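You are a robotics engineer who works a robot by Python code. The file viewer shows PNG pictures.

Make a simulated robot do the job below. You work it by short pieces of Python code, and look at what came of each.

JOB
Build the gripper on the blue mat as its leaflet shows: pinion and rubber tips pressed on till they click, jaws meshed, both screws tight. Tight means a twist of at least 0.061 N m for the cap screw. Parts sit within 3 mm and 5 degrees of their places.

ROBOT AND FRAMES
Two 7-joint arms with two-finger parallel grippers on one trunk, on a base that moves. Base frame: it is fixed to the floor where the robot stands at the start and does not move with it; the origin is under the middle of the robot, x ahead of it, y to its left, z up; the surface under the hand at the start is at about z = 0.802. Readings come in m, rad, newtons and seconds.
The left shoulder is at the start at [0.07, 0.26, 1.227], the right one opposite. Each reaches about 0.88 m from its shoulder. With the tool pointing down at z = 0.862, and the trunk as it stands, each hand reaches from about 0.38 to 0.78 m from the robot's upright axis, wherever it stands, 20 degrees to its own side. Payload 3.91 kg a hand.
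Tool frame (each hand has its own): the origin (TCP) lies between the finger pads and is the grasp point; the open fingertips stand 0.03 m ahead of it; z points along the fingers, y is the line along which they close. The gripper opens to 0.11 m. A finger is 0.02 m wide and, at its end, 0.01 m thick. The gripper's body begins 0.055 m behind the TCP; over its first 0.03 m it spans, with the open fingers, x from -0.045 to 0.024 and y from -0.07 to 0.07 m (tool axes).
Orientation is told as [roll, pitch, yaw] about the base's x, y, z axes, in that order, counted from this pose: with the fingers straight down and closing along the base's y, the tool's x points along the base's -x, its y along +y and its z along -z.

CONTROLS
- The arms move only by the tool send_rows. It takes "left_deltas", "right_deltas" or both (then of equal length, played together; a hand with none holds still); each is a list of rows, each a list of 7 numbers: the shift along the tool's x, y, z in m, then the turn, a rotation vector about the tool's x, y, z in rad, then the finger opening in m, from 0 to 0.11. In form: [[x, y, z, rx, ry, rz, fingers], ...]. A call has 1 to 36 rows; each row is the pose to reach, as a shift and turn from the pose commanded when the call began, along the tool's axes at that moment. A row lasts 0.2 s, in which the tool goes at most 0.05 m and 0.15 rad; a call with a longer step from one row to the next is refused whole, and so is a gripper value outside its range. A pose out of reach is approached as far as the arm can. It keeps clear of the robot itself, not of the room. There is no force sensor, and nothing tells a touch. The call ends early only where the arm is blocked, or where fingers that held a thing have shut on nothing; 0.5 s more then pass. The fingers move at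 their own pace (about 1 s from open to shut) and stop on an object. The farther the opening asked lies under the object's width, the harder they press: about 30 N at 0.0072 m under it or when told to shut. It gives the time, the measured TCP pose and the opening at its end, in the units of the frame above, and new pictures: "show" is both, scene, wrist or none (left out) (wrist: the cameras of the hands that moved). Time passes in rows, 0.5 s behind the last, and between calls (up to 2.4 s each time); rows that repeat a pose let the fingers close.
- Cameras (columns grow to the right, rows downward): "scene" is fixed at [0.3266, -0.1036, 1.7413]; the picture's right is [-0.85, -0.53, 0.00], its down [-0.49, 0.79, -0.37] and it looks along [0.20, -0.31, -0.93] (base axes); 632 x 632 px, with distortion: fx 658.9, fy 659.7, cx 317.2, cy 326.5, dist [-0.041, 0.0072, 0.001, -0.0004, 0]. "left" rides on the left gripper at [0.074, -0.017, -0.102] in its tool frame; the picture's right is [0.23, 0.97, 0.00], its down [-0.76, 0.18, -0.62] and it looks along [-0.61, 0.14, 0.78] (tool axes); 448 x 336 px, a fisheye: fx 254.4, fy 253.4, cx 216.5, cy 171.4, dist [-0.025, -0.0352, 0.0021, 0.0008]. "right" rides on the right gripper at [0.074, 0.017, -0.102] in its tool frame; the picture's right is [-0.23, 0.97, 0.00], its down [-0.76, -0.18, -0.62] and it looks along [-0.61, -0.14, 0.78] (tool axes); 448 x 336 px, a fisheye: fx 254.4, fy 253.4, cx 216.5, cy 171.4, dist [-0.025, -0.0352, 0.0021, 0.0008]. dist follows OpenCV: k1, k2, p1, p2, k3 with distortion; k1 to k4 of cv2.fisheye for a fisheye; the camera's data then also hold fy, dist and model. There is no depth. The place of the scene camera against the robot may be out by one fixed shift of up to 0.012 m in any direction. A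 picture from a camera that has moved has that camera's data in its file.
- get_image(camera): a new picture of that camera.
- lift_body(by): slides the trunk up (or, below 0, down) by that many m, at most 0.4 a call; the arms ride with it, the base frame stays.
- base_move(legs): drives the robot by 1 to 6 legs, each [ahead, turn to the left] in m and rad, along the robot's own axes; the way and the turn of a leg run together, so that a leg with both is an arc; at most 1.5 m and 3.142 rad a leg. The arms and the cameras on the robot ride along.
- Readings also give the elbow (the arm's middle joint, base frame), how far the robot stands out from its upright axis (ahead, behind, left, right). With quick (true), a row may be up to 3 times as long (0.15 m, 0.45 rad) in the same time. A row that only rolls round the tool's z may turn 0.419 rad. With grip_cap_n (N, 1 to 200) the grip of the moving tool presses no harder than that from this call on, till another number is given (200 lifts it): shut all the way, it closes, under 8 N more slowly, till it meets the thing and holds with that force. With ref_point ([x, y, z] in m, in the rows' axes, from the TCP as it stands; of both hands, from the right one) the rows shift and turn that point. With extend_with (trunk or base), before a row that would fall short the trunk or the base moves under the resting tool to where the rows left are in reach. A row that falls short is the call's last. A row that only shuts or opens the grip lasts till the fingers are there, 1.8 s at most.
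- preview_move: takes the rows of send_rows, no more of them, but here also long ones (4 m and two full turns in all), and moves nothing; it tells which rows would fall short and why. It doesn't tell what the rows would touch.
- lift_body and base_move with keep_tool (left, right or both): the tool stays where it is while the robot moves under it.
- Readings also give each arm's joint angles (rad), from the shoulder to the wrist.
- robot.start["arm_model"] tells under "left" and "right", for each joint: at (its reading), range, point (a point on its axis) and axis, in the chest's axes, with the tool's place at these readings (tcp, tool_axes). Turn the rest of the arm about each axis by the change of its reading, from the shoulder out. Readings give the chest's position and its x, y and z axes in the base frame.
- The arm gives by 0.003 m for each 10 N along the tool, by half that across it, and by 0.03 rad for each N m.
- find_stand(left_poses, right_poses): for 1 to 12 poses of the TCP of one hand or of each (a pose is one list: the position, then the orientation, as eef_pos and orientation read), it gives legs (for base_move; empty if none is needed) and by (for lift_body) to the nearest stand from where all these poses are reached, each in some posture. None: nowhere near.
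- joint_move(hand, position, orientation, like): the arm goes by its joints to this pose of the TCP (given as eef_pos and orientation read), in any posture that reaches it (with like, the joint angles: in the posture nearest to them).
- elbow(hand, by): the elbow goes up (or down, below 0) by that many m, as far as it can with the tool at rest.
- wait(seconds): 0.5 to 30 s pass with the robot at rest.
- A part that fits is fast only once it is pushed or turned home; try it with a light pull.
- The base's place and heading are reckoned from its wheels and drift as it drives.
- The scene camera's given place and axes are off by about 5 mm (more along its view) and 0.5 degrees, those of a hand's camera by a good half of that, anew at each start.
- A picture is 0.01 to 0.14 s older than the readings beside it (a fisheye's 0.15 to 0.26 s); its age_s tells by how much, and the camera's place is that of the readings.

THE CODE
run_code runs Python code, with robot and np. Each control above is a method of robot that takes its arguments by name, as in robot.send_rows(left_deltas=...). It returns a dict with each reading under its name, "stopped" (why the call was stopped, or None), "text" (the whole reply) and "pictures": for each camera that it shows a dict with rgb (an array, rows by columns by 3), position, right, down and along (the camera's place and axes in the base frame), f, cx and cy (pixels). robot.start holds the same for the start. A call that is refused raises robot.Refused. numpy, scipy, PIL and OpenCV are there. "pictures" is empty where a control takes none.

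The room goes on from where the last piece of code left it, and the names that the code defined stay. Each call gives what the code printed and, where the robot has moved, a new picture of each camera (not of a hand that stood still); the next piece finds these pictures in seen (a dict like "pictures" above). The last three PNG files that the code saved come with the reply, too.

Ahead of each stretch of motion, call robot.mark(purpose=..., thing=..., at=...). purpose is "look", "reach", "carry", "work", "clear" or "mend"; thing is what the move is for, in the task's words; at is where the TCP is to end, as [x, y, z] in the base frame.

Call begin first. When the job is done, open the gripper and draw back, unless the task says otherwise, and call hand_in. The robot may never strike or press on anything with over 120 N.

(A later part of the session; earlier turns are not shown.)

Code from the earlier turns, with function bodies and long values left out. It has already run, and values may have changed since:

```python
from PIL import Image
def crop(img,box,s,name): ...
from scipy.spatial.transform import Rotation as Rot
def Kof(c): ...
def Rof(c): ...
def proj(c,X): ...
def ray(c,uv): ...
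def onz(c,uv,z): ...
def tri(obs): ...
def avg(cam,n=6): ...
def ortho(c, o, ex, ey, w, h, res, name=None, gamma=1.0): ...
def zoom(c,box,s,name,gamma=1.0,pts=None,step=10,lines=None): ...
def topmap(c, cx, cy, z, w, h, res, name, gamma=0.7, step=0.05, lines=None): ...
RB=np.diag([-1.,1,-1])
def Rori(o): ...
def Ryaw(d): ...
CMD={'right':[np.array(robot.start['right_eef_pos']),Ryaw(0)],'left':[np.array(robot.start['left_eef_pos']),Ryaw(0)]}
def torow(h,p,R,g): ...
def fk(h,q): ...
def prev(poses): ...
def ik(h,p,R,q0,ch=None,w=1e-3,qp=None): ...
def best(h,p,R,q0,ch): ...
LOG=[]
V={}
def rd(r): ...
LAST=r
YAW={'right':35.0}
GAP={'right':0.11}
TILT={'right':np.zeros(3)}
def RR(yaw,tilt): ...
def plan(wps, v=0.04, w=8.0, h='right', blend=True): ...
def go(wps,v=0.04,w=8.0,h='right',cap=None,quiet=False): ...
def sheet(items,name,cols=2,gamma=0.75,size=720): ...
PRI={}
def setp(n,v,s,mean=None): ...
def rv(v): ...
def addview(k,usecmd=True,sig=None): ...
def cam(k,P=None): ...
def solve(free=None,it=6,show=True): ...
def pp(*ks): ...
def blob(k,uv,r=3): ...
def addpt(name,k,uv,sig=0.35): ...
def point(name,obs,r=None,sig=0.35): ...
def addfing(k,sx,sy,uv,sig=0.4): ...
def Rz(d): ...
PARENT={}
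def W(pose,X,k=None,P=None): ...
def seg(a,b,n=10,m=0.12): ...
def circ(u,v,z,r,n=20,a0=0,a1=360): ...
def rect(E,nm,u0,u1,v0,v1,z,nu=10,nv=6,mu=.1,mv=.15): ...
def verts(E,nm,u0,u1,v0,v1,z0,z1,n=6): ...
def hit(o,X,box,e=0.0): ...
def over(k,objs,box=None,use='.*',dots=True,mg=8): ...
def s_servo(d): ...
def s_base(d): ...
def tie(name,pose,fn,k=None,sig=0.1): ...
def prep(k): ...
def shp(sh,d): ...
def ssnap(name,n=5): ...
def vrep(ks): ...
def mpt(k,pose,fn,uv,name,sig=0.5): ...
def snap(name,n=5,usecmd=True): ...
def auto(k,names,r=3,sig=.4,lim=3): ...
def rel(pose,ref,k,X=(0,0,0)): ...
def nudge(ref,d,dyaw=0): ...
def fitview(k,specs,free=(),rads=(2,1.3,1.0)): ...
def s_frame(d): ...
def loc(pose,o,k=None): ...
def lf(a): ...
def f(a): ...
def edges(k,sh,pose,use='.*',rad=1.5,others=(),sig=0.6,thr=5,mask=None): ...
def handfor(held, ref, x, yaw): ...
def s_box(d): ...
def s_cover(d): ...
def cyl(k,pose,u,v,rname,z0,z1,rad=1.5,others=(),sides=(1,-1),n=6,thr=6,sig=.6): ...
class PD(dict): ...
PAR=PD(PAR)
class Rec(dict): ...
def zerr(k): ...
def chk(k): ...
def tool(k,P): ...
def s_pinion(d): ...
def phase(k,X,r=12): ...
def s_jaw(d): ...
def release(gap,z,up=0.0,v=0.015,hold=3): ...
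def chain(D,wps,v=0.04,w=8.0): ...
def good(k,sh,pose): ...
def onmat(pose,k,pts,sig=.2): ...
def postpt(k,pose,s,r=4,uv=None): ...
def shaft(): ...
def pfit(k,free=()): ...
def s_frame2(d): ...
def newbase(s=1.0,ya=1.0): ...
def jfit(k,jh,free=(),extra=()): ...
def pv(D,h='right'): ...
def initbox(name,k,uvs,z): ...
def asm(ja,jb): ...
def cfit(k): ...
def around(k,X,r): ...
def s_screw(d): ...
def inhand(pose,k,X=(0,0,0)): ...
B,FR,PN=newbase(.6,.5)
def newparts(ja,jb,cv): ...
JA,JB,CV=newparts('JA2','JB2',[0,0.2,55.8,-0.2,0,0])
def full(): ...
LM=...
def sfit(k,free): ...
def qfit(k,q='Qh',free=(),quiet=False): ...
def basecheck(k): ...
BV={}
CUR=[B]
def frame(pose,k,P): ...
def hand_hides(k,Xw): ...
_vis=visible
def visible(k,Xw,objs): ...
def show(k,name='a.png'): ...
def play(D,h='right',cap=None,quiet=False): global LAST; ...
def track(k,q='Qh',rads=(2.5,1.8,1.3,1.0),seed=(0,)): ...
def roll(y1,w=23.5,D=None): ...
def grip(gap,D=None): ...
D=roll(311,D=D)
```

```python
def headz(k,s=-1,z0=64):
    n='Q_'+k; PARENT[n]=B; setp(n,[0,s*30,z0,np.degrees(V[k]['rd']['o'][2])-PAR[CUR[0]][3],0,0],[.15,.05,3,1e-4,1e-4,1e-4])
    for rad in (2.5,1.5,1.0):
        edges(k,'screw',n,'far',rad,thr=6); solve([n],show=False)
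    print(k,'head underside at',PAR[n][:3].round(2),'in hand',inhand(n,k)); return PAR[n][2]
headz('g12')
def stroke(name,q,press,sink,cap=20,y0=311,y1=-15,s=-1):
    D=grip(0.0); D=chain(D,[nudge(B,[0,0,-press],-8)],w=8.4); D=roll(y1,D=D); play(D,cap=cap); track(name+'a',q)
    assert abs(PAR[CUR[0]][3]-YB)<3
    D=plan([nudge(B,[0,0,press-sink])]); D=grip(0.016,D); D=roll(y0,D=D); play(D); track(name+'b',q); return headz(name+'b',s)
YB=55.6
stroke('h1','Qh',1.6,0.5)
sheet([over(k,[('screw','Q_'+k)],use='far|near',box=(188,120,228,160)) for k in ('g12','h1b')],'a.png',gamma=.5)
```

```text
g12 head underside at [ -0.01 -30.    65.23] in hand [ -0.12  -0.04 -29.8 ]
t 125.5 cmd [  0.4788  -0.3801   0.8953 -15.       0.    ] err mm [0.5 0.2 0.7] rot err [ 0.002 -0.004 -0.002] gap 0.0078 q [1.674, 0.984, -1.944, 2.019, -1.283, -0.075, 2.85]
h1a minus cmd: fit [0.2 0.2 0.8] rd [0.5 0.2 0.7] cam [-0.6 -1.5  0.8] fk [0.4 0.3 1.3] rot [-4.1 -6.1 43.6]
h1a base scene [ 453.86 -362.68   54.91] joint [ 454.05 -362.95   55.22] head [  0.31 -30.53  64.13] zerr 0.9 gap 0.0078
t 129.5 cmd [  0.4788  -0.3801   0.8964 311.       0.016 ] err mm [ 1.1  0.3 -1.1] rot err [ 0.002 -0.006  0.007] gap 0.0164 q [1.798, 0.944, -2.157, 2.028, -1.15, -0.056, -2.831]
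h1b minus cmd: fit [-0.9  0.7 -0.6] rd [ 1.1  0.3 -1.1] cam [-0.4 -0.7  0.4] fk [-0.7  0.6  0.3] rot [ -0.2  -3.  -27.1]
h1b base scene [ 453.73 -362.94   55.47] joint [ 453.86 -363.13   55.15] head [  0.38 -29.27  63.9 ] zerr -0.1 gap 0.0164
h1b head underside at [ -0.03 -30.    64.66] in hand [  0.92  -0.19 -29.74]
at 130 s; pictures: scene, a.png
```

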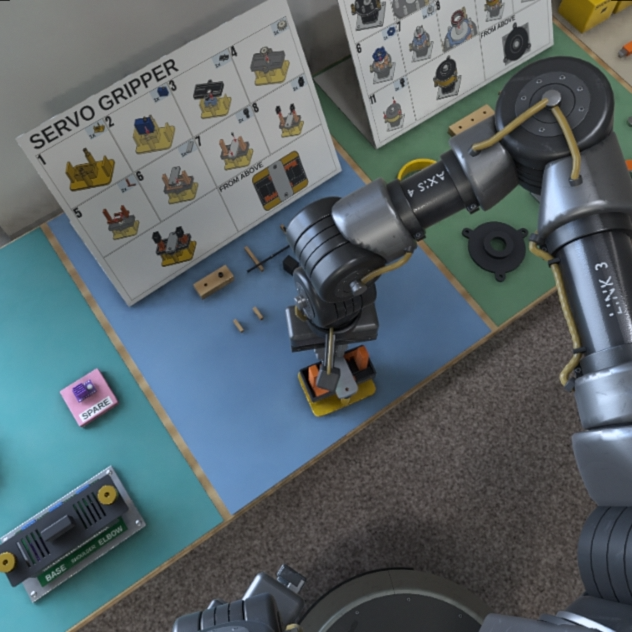

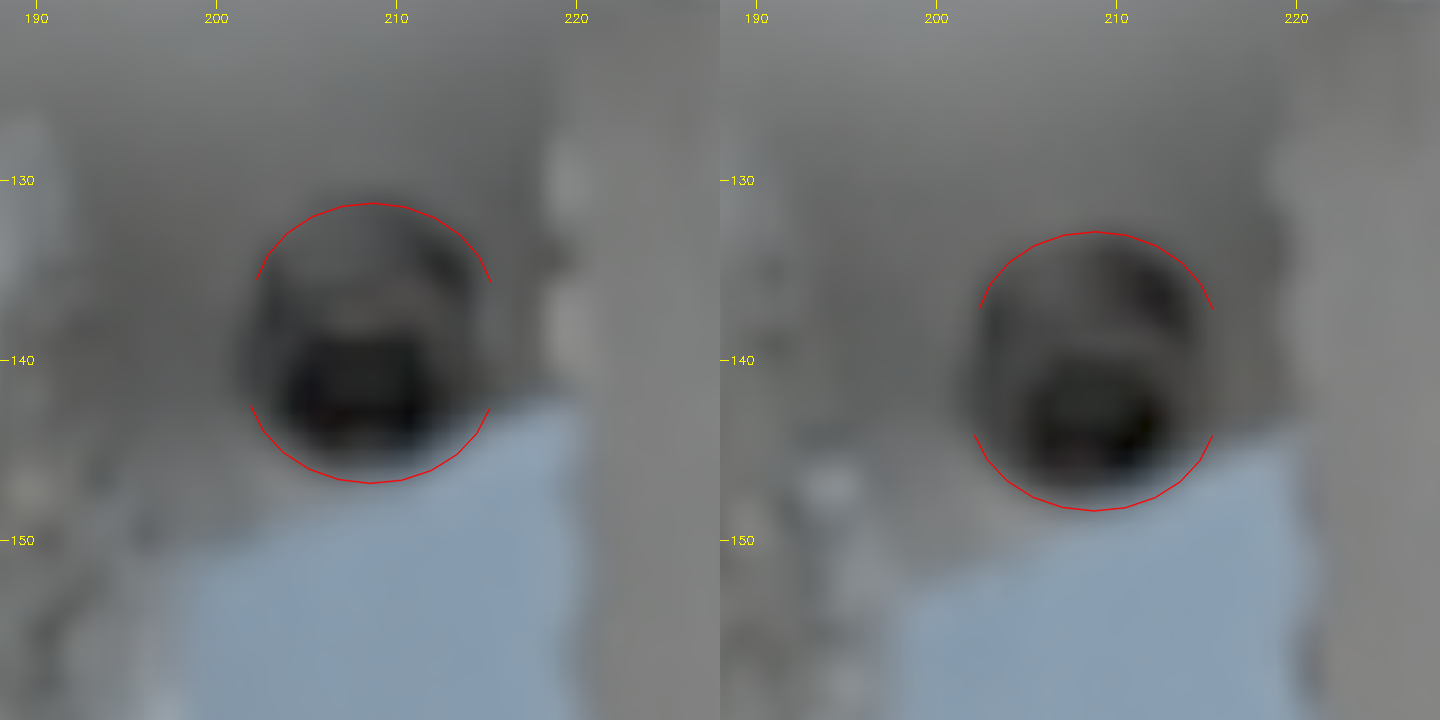

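```python
def stroke(name,q,press,sink,cap=20,y0=311,y1=-15,s=-1,prev=None):
    if prev is not None:
        x=inhand('Q_'+prev,prev); d=Rz(YAW['right'])@[x[0],x[1],0]*0.5e-3
    else: d=np.zeros(3)
    p0=CMD['right'][0].copy(); p=p0+d
    D=grip(0.0) if np.linalg.norm(d)<0.25e-3 else grip(0.0,plan([tuple(p)]))
    p=D[-1][:3]; D=chain(D,[(p[0],p[1],p[2]-press*1e-3,YAW['right']-8)],w=8.4); D=roll(y1,D=D); play(D,cap=cap); track(name+'a',q)
    assert abs(PAR[CUR[0]][3]-YB)<3
    c=W(B,[0,s*30,0])+OFF
    D=plan([(c[0],c[1],p0[2]-sink*1e-3)]); D=grip(0.016,D); D=roll(y0,D=D); play(D); track(name+'b',q); return headz(name+'b',s)
OFF=np.array([0.4,-0.3,0])*1e-3
stroke('h2','Qh',1.8,0.3,prev='h1b')
stroke('h3','Qh',2.0,0.3,prev='h2b')
sheet([over(k,[('screw','Q_'+k)],use='far|near',box=(188,120,228,160)) for k in ('h2b','h3b')],'a.png',gamma=.5)
```

```text
t 133.9 cmd [  0.4791  -0.3806   0.8946 -15.       0.    ] err mm [ 0.3 -0.6  1. ] rot err [-0.004 -0.002 -0.   ] gap 0.0071 q [1.656, 0.979, -1.943, 2.009, -1.278, -0.084, 2.841]
h2a minus cmd: fit [-0.2  0.4  1.2] rd [ 0.3 -0.6  1. ] cam [0.1 0.1 2.5] fk [-0.8 -0.1  1.1] rot [-3.  -2.8 45.3]
h2a base scene [ 453.93 -362.97   54.66] joint [ 454.16 -363.15   55.08] head [  0.2  -30.21  63.84] zerr 1.5 gap 0.0071
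t 137.8 cmd [  0.4792  -0.3806   0.8961 311.       0.016 ] err mm [ 0.1 -1.9 -0.7] rot err [-0.001 -0.003 -0.001] gap 0.0158 q [1.819, 0.935, -2.192, 2.03, -1.129, -0.051, -2.819]
h2b minus cmd: fit [ 0.1  0.1 -1.2] rd [ 0.1 -1.9 -0.7] cam [ 1.2 -2.  -0.6] fk [-1.4  1.3 -1.3] rot [  7.7  -7.2 -26.5]
h2b base scene [ 453.87 -363.1    55.31] joint [ 454.02 -363.2    55.48] head [  0.32 -30.73  63.01] zerr -0.9 gap 0.0158
h2b head underside at [  0.08 -30.01  63.91] in hand [ -0.54  -0.42 -29.59]
t 142.1 cmd [  0.4788  -0.3806   0.8941 -15.       0.    ] err mm [ 1.  -2.3  1.2] rot err [-0.001 -0.001 -0.001] gap 0.0073 q [1.677, 0.977, -1.967, 2.014, -1.269, -0.077, 2.847]
h3a minus cmd: fit [-0.1 -0.3  1.1] rd [ 1.  -2.3  1.2] cam [ 0.6 -0.1  1.9] fk [-0.7  0.8  0.6] rot [-2.3 -5.1 53.8]
h3a base scene [ 454.76 -362.85   52.97] joint [ 455.08 -363.03   53.48] head [ -0.18 -29.91  63.31] zerr 1.2 gap 0.0073
t 146.2 cmd [  0.4796  -0.3812   0.8958 311.       0.016 ] err mm [ 0.2  1.7 -0.9] rot err [-0.002 -0.002  0.   ] gap 0.0163 q [1.827, 0.93, -2.203, 2.026, -1.122, -0.047, -2.819]
h3b minus cmd: fit [-0.6  1.1 -0.4] rd [ 0.2  1.7 -0.9] cam [-0.5  0.1 -0.3] fk [-0.3  1.8 -0.5] rot [-5.6 -2.2 -1.7]
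h3b base scene [ 454.55 -363.24   53.56] joint [ 454.63 -363.22   54.17] head [  0.47 -29.87  63.49] zerr -0.6 gap 0.0163
h3b head underside at [ -0.13 -29.99  63.25] in hand [  0.36  -0.55 -30.74]
at 146 s; pictures: scene, a.png
```

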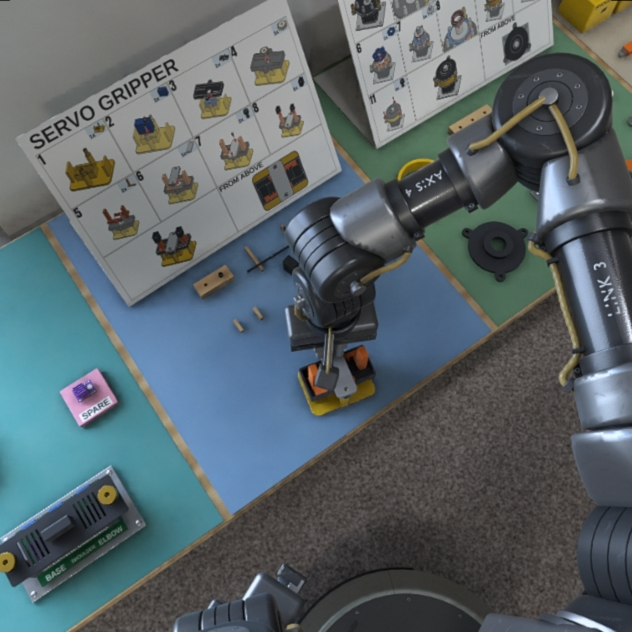

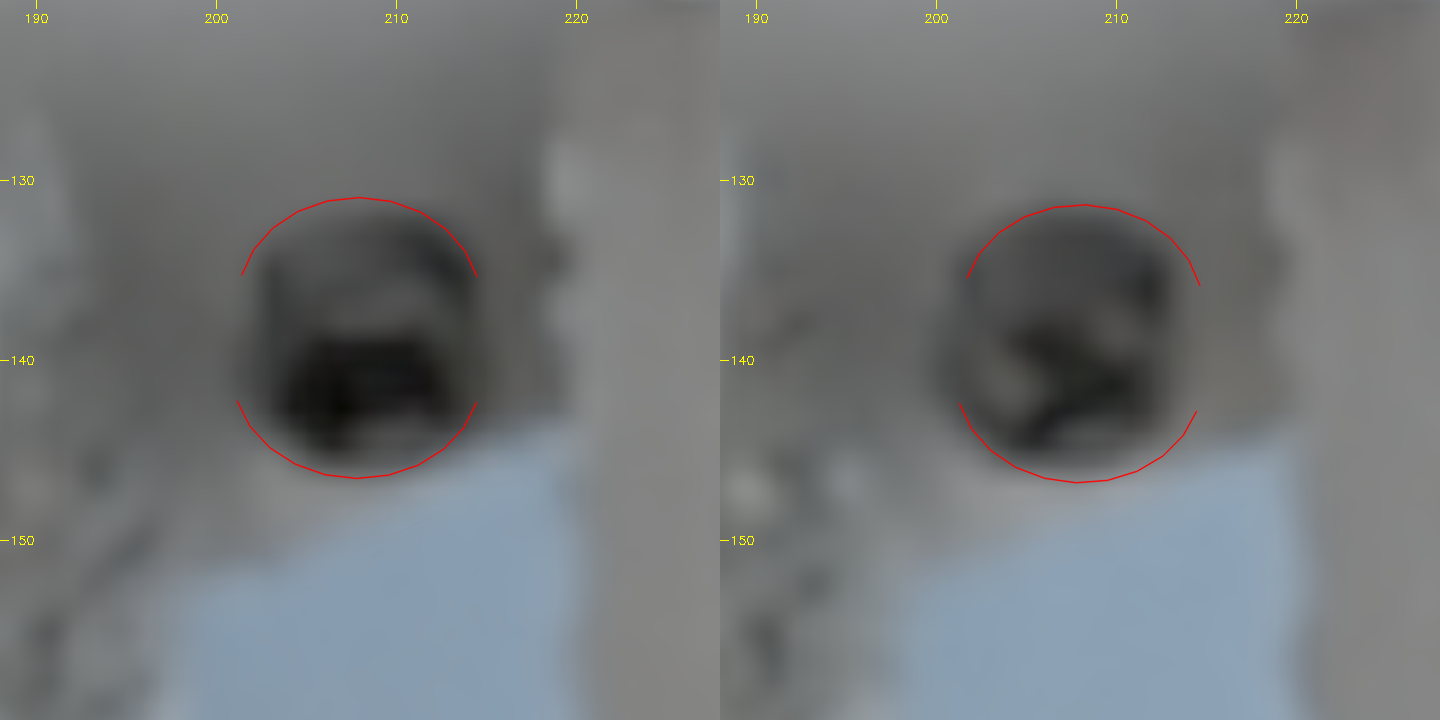

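```python
YB=PAR[CUR[0]][3]
p0=CMD['right'][0].copy(); x=inhand('Q_h3b','h3b'); p=p0+Rz(311)@[x[0],x[1],0]*0.5e-3
D=grip(0.0,plan([tuple(p)])); D=chain(D,[(p[0],p[1],p[2]-0.0034,303)],w=8.4); D=roll(130,D=D); play(D,cap=25); track('h4m')
if abs(PAR[CUR[0]][3]-YB)<2.5:
    play(roll(-15)); track('h4a'); show('h4a')
else: show('h4m')
```

```text
t 149.4 cmd [  0.4795  -0.3815   0.8924 130.       0.    ] err mm [0.1 1.2 2.6] rot err [0.001 0.002 0.007] gap 0.0073 q [1.703, 0.972, -2.011, 2.009, -1.239, -0.065, 0.304]
h4m minus cmd: fit [-1.6  0.   2.4] rd [0.1 1.2 2.6] cam [-2.8  0.1  3. ] fk [-1.6  1.2  1.4] rot [-1.4  2.7 25.5]
h4m base scene [ 455.29 -363.01   52.71] joint [ 455.16 -363.05   51.96] head [ -0.58 -29.1   62.86] zerr 2.3 gap 0.0073
t 151.1 cmd [  0.4795  -0.3815   0.8924 -15.       0.    ] err mm [-0.1  0.9  2.6] rot err [0.001 0.005 0.008] gap 0.0072 q [1.67, 0.977, -1.965, 2.002, -1.265, -0.072, 2.827]
h4a minus cmd: fit [-2.2  0.5  2.7] rd [-0.1  0.9  2.6] cam [-2.1 -0.5  2.9] fk [-0.8  0.2  2.9] rot [-2.6 -3.  36.4]
h4a base scene [ 455.41 -362.52   51.95] joint [ 455.67 -362.7    51.89] head [ -0.94 -28.53  63.18] zerr 2.8 gap 0.0072
at 151 s; pictures: scene, right, a.png
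```

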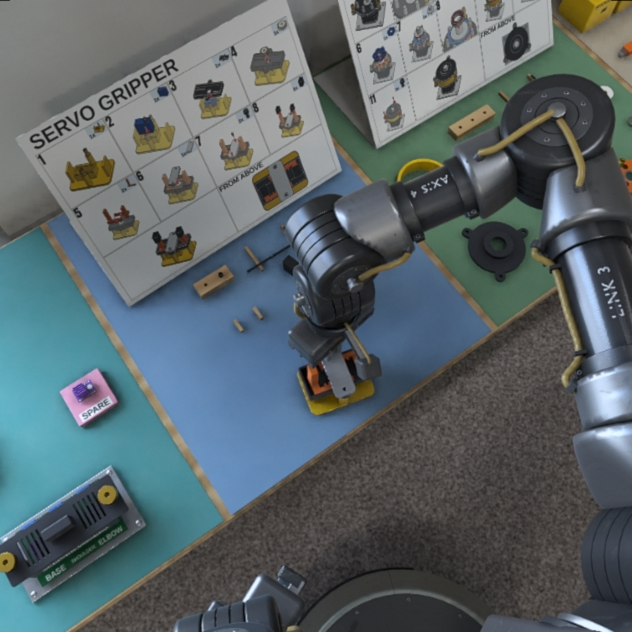

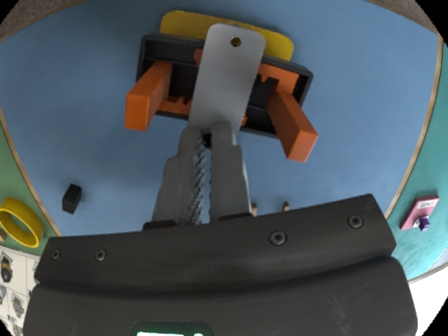

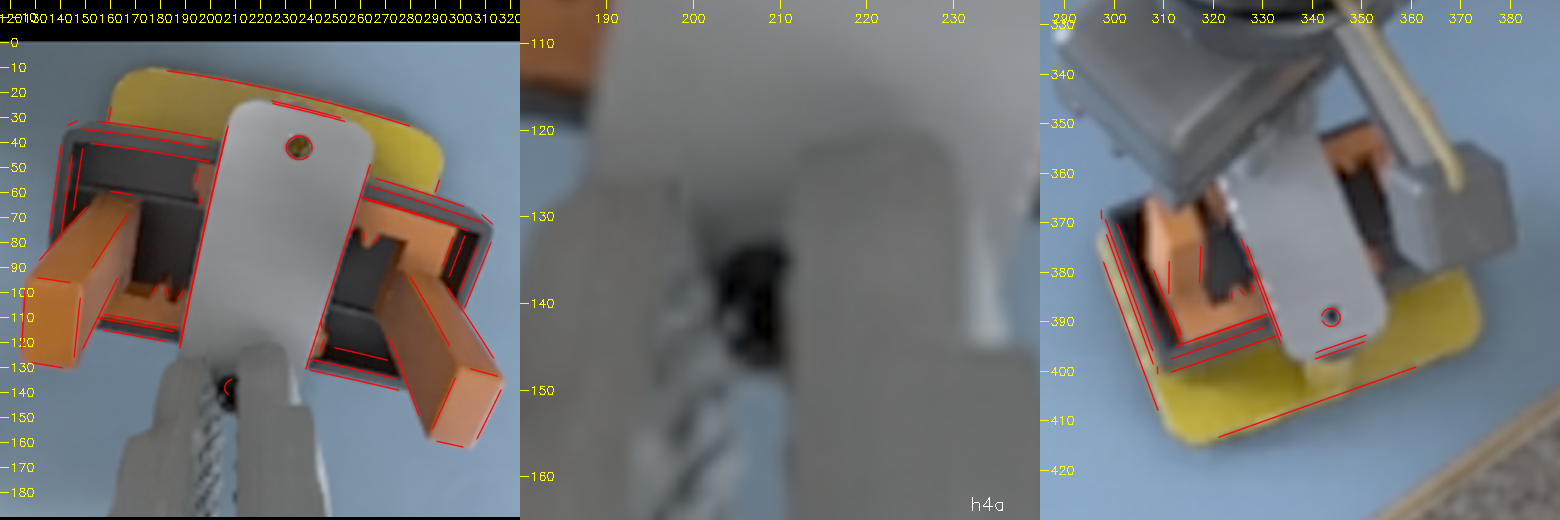

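```python
c=W(B,[0,-30,0])+OFF
D=plan([(c[0],c[1],0.8953)],v=0.003); D=grip(0.016,D); play(D); track('h4b'); headz('h4b')
sheet([over(k,[('screw','Q_'+k)],use='far|near',box=(188,120,228,160)) for k in ('h3b','h4b')]+[(k,(188,120,228,160)) for k in ('h2a','h3a','h4m','h4a')],'a.png',gamma=.5,cols=3,size=500)
```

```text
t 152.0 cmd [  0.4797  -0.3815   0.8953 -15.       0.016 ] err mm [-0.5  0.  -0.7] rot err [-0.002  0.005  0.002] gap 0.0163 q [1.67, 0.977, -1.963, 2.005, -1.269, -0.075, 2.84]
h4b minus cmd: fit [-0.7  0.7 -0.2] rd [-0.5  0.  -0.7] cam [0.7 0.9 1.2] fk [0.4 0.3 0.2] rot [-2.4 -3.2 -3.3]
h4b base scene [ 455.97 -362.63   51.79] joint [ 456.28 -362.72   52.46] head [ -0.47 -29.25  63.13] zerr 0.3 gap 0.0163
h4b head underside at [ -0.15 -30.    62.13] in hand [  0.91   0.01 -31.51]
at 152 s; pictures: scene, right, a.png
```

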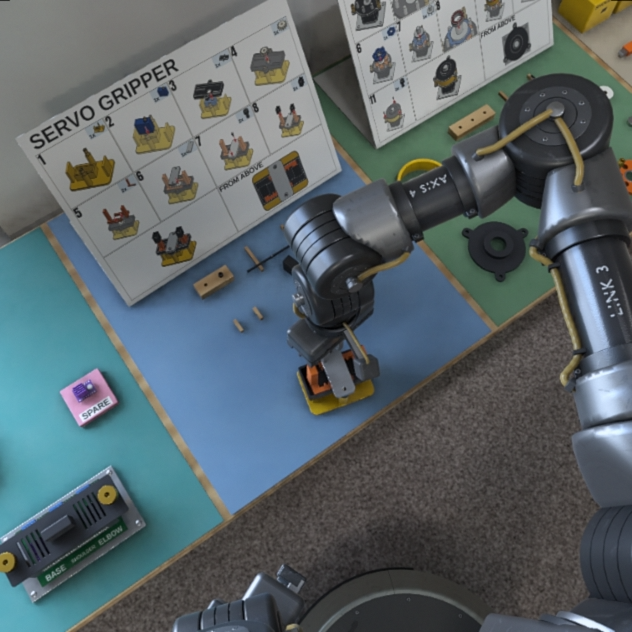

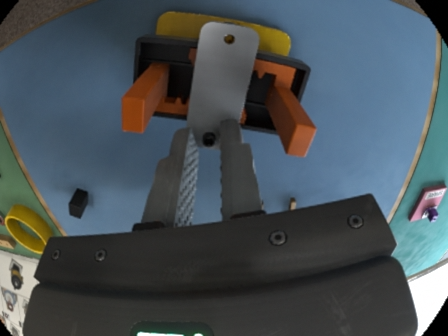

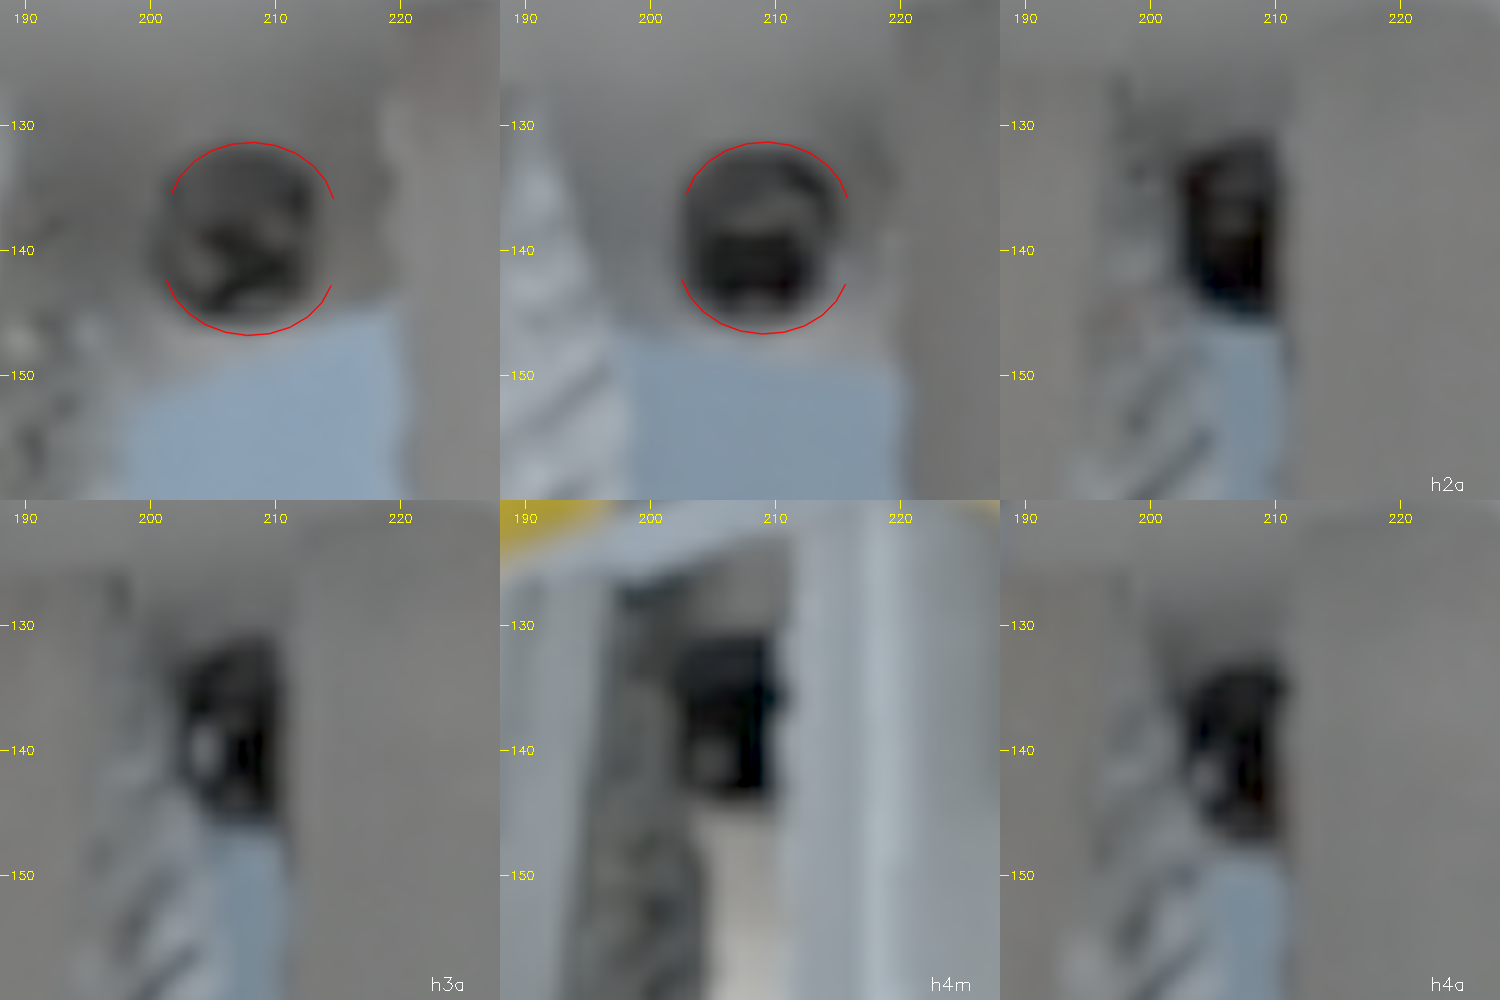

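```python
c=W(B,[0,-30,0])+OFF
D=plan([(c[0],c[1],0.8950,-7)],w=8.4); D=roll(100,D=D); play(D); track('h5b'); headz('h5b')
D=grip(0.0); D=chain(D,[(None,None,None,90)],w=2.5); play(D,cap=30); track('h5c'); show('h5c')
```

```text
t 153.9 cmd [  0.4805  -0.3813   0.895  100.       0.016 ] err mm [-0.8 -0.  -0.4] rot err [-0.005  0.001  0.004] gap 0.0163 q [1.728, 0.958, -2.051, 2.011, -1.22, -0.065, 0.841]
h5b minus cmd: fit [-0.8  0.2 -0.3] rd [-0.8 -0.  -0.4] cam [-2.4 -0.2  1.7] fk [0.1 0.9 0.7] rot [-3.4 -3.4 -3.5]
h5b base scene [ 455.94 -362.95   52.39] joint [ 456.15 -363.09   52.81] head [ -0.09 -29.69  62.74] zerr 0.7 gap 0.0163
h5b head underside at [ -0.1  -29.98  62.11] in hand [ -0.12  -0.19 -31.13]
t 155.5 cmd [ 0.4805 -0.3813  0.895  90.      0.    ] err mm [-0.9 -0.7 -0.4] rot err [-0.001  0.001  0.005] gap 0.0074 q [1.731, 0.963, -2.054, 2.011, -1.215, -0.063, 1.009]
h5c minus cmd: fit [-0.7 -0.3 -0.4] rd [-0.9 -0.7 -0.4] cam [-2.6  0.4  0.9] fk [ 0.1 -0.1  1. ] rot [ 0.2 -3.4 37.1]
h5c base scene [ 456.73 -362.73   51.47] joint [ 456.92 -362.79   52.2 ] head [ -0.78 -29.6   62.66] zerr 0.5 gap 0.0074
at 155 s; pictures: scene, right, a.png
```

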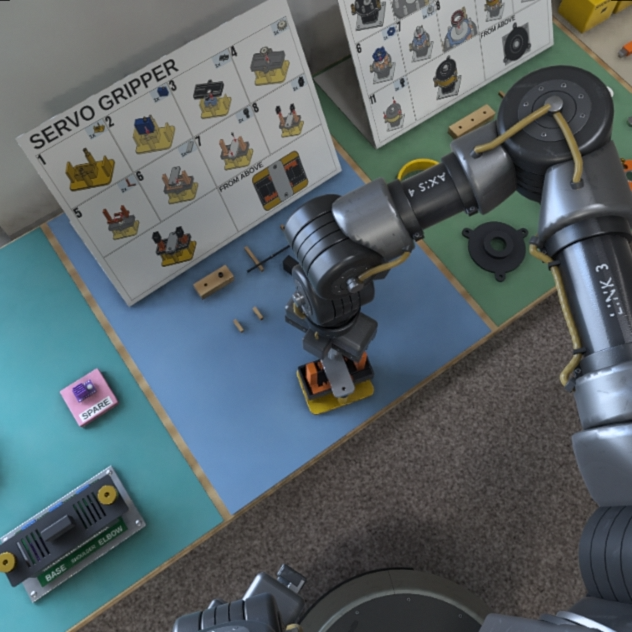

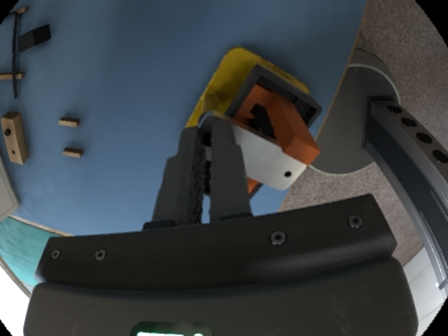

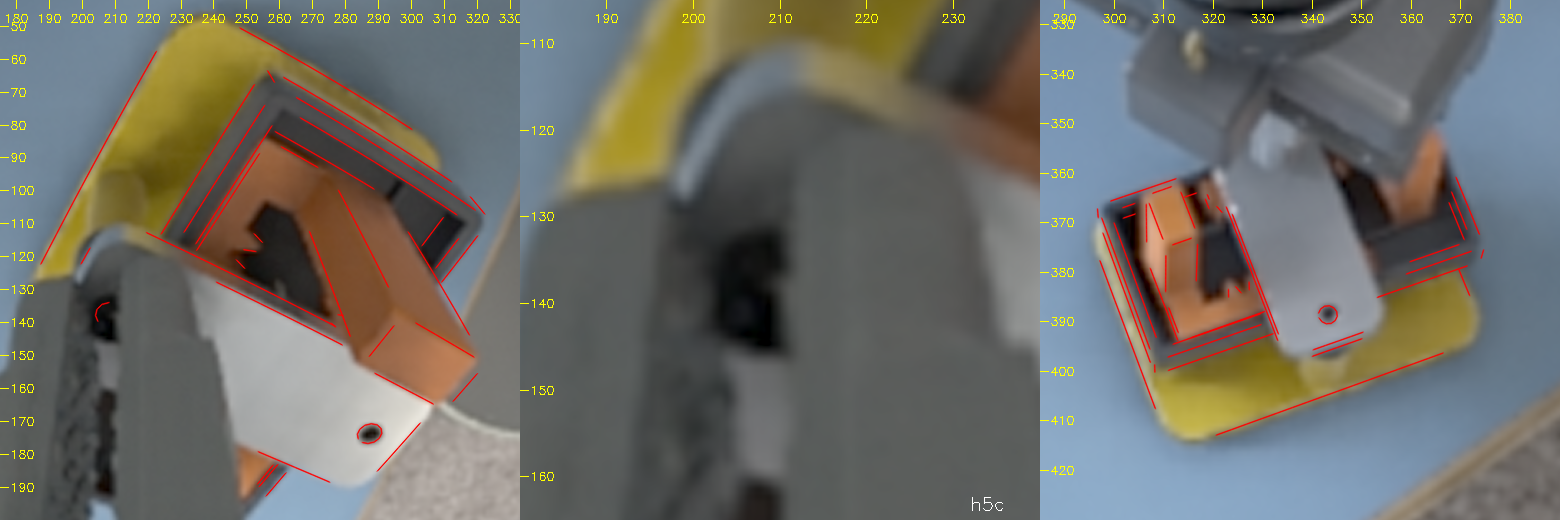

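```python
track('h5d'); print(V['h5c']['age_s'],V['h5d']['age_s'])
for i in range(3):
    g=robot.get_image(camera='right'); print(g['pictures']['right']['age_s'],g['text'])
Image.fromarray(np.clip(128+3*(V['h5d']['rgb']-V['h5c']['rgb']),0,255).astype(np.uint8)).resize((896,672)).save('b.png')
sheet([(k,(188,120,228,160)) for k in ('h5b','h5c','h5d')],'a.png',gamma=.4,cols=3,size=500)
```

```text
h5d minus cmd: fit [-0.7 -0.3 -0.4] rd [-0.9 -0.7 -0.4] cam [-2.6  0.4  0.9] fk [ 0.1 -0.1  1. ] rot [ 0.2 -3.5 37.1]
h5d base scene [ 456.76 -362.74   51.46] joint [ 456.95 -362.79   52.17] head [ -0.75 -29.58  62.61] zerr 0.5 gap 0.0074
0.207 0.207
0.207 taken
0.207 taken
0.207 taken
at 155 s; pictures: b.png, a.png
```

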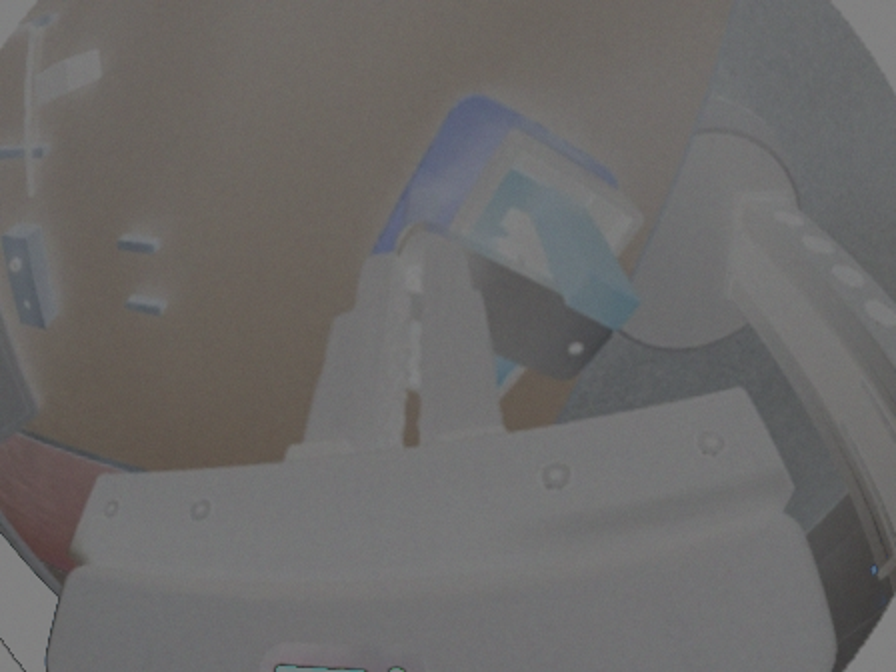

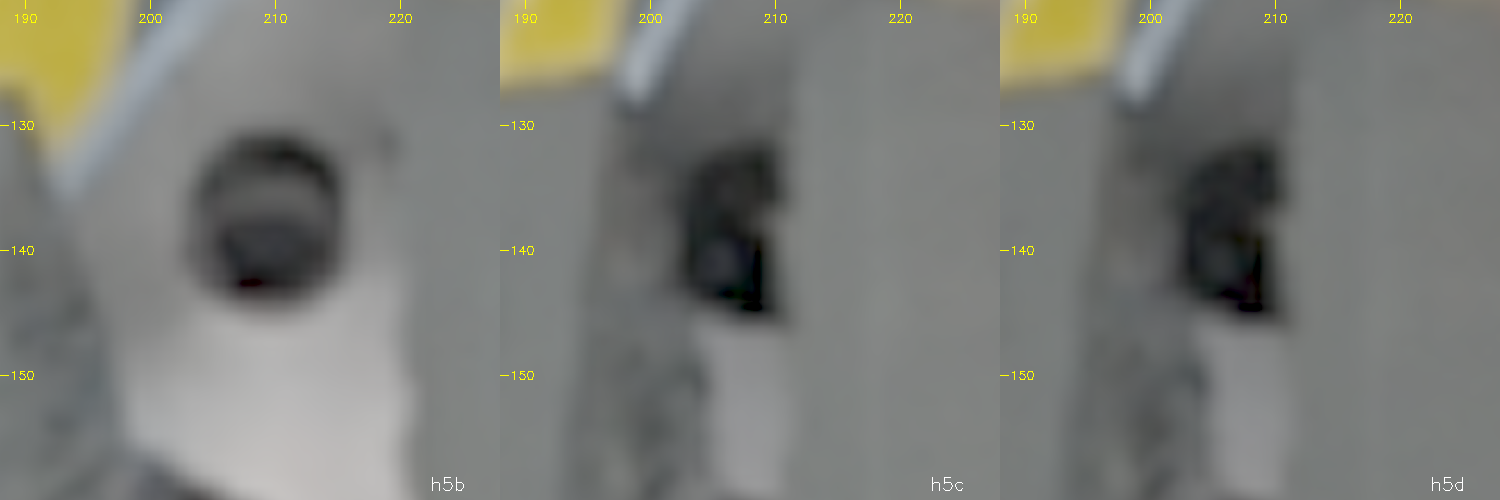

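```python
p=CMD['right'][0].copy()
D=plan([(p[0],p[1],p[2]-0.0034,82)],w=8.4); D=roll(2,w=15,D=D); play(D,cap=25); track('h6a')
D=plan([(p[0],p[1],p[2]-0.0002)],v=0.002); D=chain(D,[(None,None,None,-12)],w=3.5); play(D); track('h6c'); show('h6c')
```

```text
t 157.2 cmd [ 0.4805 -0.3813  0.8916  2.      0.    ] err mm [-1.7 -0.6  2.9] rot err [0.002 0.003 0.   ] gap 0.0074 q [1.689, 0.974, -1.984, 2.004, -1.258, -0.065, 2.541]
h6a minus cmd: fit [-1.7  0.   3.3] rd [-1.7 -0.6  2.9] cam [-2.1 -1.5  4.7] fk [-1.9 -1.1  4.9] rot [-1.5 -0.6 31.5]
h6a base scene [ 456.72 -362.48   51.42] joint [ 456.87 -362.61   51.67] head [ -1.05 -28.85  62.92] zerr 4.2 gap 0.0074
t 158.7 cmd [  0.4805  -0.3813   0.8948 -12.       0.    ] err mm [-1.  -0.  -0.2] rot err [0.001 0.005 0.004] gap 0.0071 q [1.676, 0.974, -1.96, 2.002, -1.274, -0.066, 2.784]
h6c minus cmd: fit [-1.3  0.8  0.1] rd [-1.  -0.  -0.2] cam [ 0.1 -0.3  1.5] fk [-0.3  0.8  1.2] rot [-3.2 -2.  44.7]
h6c base scene [ 457.4  -361.32   49.63] joint [ 457.73 -361.52   50.17] head [ -0.82 -28.8   62.96] zerr 0.9 gap 0.0071
at 159 s; pictures: scene, right, a.png
```

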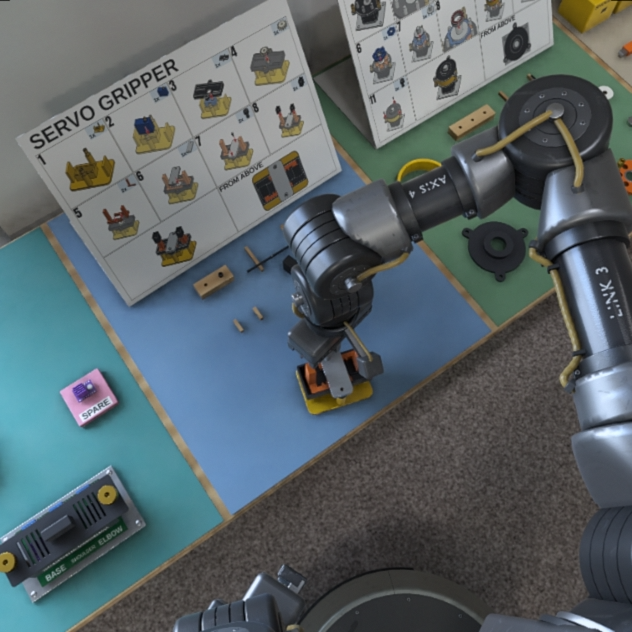

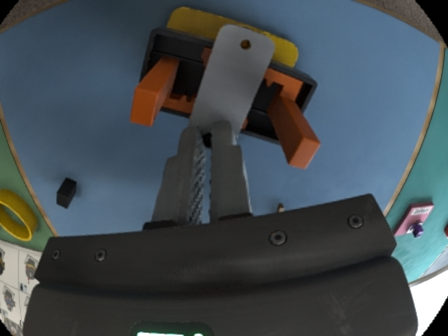

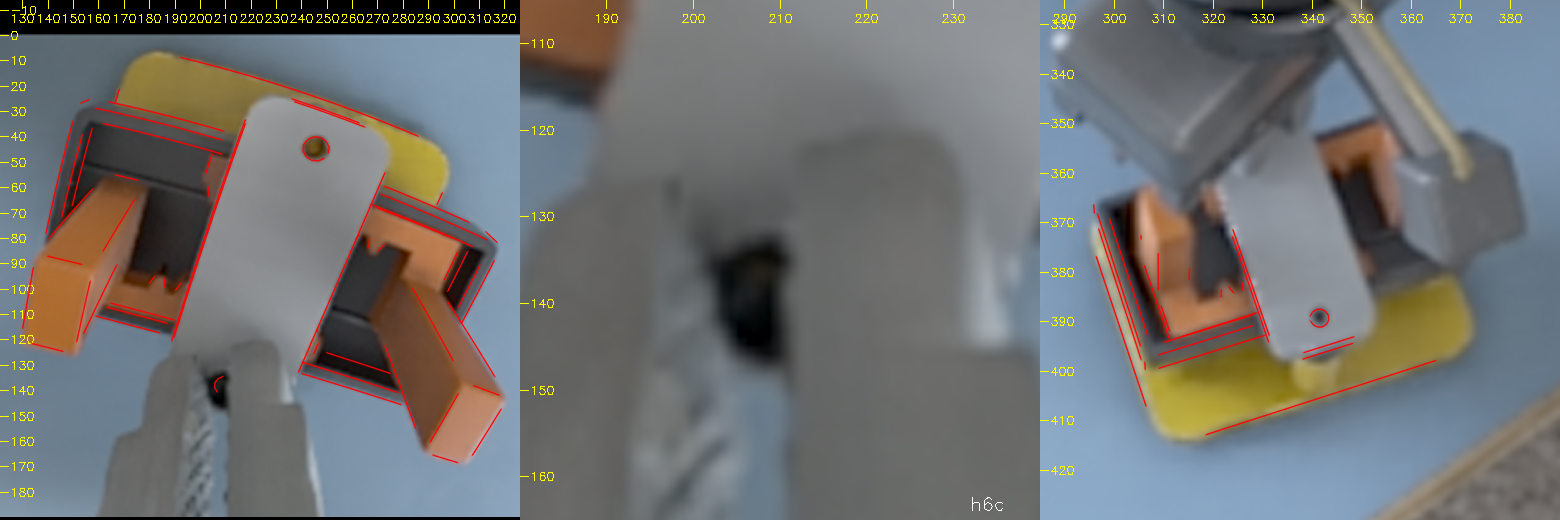

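```python
def roll(y1,w=23.5,D=None):
    s=np.r_[CMD['right'][0],YAW['right'],GAP['right'],0,0] if D is None else D[-1].copy()
    d=y1-s[3]; e=np.sign(d)*min(1.0,abs(d)/2); n=int(np.ceil(abs(d-e)/w)); R=np.tile(s,(n+1,1)); R[:,3]=np.r_[np.linspace(s[3],y1-e,n+1)[1:],y1]
    return R if D is None else np.vstack([D,R])
c=W(B,[0,-30,0])+OFF
D=grip(0.016); D=chain(D,[(c[0],c[1],0.8962)],v=0.003); play(D); track('h6b'); headz('h6b')
play(roll(311)); track('h7b'); headz('h7b')
def flat(k,s,z,name=None,w=0.024):
    t,R=frame(B,k,PAR); return ortho(cam(k),W(CV,[0,s*30,z],k),R[:,0],-R[:,1],w,w,w/380,None,0.5)
Image.fromarray(np.vstack([np.hstack([flat(k,-1,6.7) for k in ks]) for ks in (('g12','h1b','h2b','h3b'),('h4b','h6b','h5b','h7b'))])).save('a.png')
```

```text
t 160.0 cmd [  0.4812  -0.381    0.8962 -12.       0.016 ] err mm [ 0.9 -0.7  0.4] rot err [ 0.005 -0.001  0.002] gap 0.0163 q [1.676, 0.981, -1.957, 2.004, -1.271, -0.07, 2.78]
h6b minus cmd: fit [-0.8  0.4 -1.1] rd [ 0.9 -0.7  0.4] cam [ 0.2 -1.2 -0.5] fk [ 0.8 -1.1  0.2] rot [ 1.1 -7.  -2.3]
h6b base scene [ 457.74 -361.45   49.53] joint [ 458.06 -361.61   49.98] head [ -0.08 -29.56  63.18] zerr 0.0 gap 0.0163
h6b head underside at [ -0.12 -30.    62.16] in hand [  0.47  -0.25 -31.52]
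t 163.4 cmd [  0.4812  -0.381    0.8962 311.       0.016 ] err mm [-0.5  0.  -0.2] rot err [-0.005 -0.     0.001] gap 0.0163 q [1.815, 0.932, -2.185, 2.019, -1.134, -0.047, -2.827]
h7b minus cmd: fit [-1.   0.7 -0.2] rd [-0.5  0.  -0.2] cam [-0.7 -0.9  1.2] fk [-0.8 -0.4  1.1] rot [-4.3 -3.6  2.2]
h7b base scene [ 457.76 -361.74   50.06] joint [ 457.75 -361.75   50.74] head [ -0.26 -29.43  64.02] zerr 0.7 gap 0.0163
h7b head underside at [ -0.08 -30.    63.29] in hand [  0.62   0.27 -31.23]
at 163 s; pictures: scene, right, a.png
```

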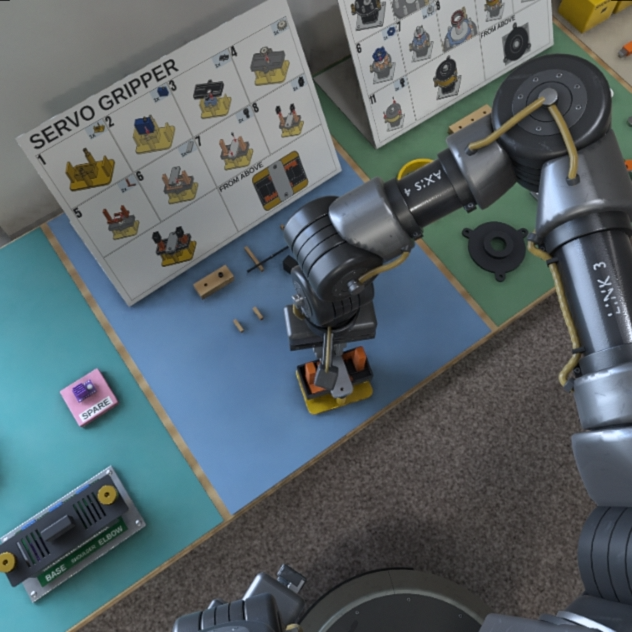

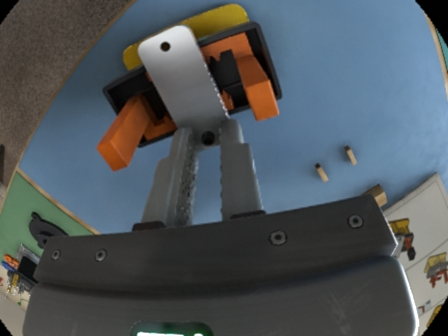

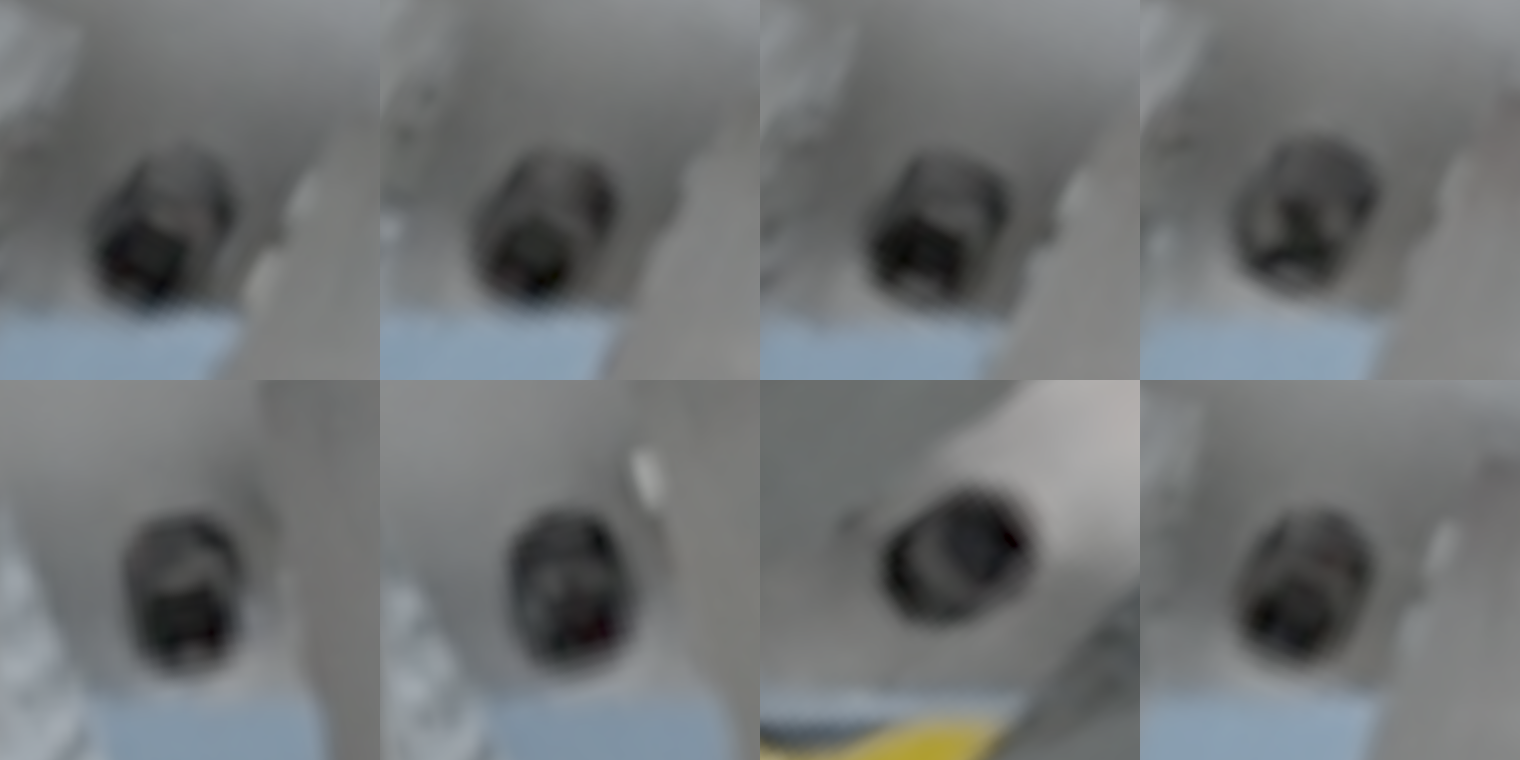

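```python
p=CMD['right'][0].copy()+Rz(311)@[0.3e-3,0.15e-3,-0.3e-3]
D=grip(0.0,plan([tuple(p)])); D=roll(296,w=3.5,D=D); y0=PAR[CUR[0]][3]; play(D,cap=200); track('h8a'); ks=['h8a']
for i in range(3):
    y1=PAR[CUR[0]][3]
    if abs(y1-y0)>4: break
    y0=y1; play(roll(YAW['right']-30,w=7.5)); k='h8%s'%'bcd'[i]; track(k); ks.append(k)
sheet([(k,(188,120,228,160)) for k in ks],'a.png',gamma=.45,cols=4,size=380)
```

```text
t 165.3 cmd [  0.4815  -0.3812   0.8959 296.       0.    ] err mm [-0.9 -0.9  0.3] rot err [-0.004  0.     0.001] gap 0.0075 q [1.812, 0.932, -2.182, 2.014, -1.136, -0.044, -2.569]
h8a minus cmd: fit [-1.2  0.4 -0.3] rd [-0.9 -0.9  0.3] cam [-0.  -1.  -0.7] fk [-0.7 -0.7  1. ] rot [-7.1 -0.5 19.2]
h8a base scene [ 457.55 -361.67   49.82] joint [ 457.77 -361.65   50.6 ] head [ -0.63 -29.79  63.61] zerr 0.2 gap 0.0075
t 166.5 cmd [  0.4815  -0.3812   0.8959 266.       0.    ] err mm [-0.6 -0.5  0.2] rot err [0.002 0.001 0.004] gap 0.0068 q [1.805, 0.937, -2.166, 2.014, -1.145, -0.044, -2.051]
h8b minus cmd: fit [-0.7  0.7 -0.6] rd [-0.6 -0.5  0.2] cam [-1.3 -1.7  0.1] fk [ 0.9 -0.2  0.9] rot [-2.7 -4.5 33.3]
h8b base scene [ 459.51 -360.24   46.82] joint [ 459.59 -360.32   47.3 ] head [ -0.5  -29.47  63.37] zerr 0.4 gap 0.0068
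t 167.7 cmd [  0.4815  -0.3812   0.8959 236.       0.    ] err mm [-0.1  0.4  0. ] rot err [0.004 0.004 0.002] gap 0.007 q [1.772, 0.948, -2.114, 2.009, -1.178, -0.045, -1.531]
h8c minus cmd: fit [-0.8  0.4  0.7] rd [-0.1  0.4  0. ] cam [-0.2 -0.7  0. ] fk [ 0.3 -0.   0.4] rot [ 5.3  4.2 16.6]
h8c base scene [ 459.21 -360.51   46.23] joint [ 460.   -360.7    46.27] head [ -0.26 -28.63  64.6 ] zerr 0.2 gap 0.007
t 169.1 cmd [  0.4815  -0.3812   0.8959 206.       0.    ] err mm [-0.6  0.4  0. ] rot err [0.001 0.006 0.001] gap 0.0069 q [1.749, 0.955, -2.08, 2.007, -1.199, -0.052, -1.009]
h8d minus cmd: fit [-0.5  0.  -0.4] rd [-0.6  0.4  0. ] cam [-1.3 -0.5  1. ] fk [-1.1 -0.4  0.6] rot [3.  4.3 7.2]
h8d base scene [ 459.22 -360.5    46.55] joint [ 458.92 -360.03   47.31] head [ -0.66 -30.36  63.57] zerr 0.5 gap 0.0069
at 169 s; pictures: scene, right, a.png
```

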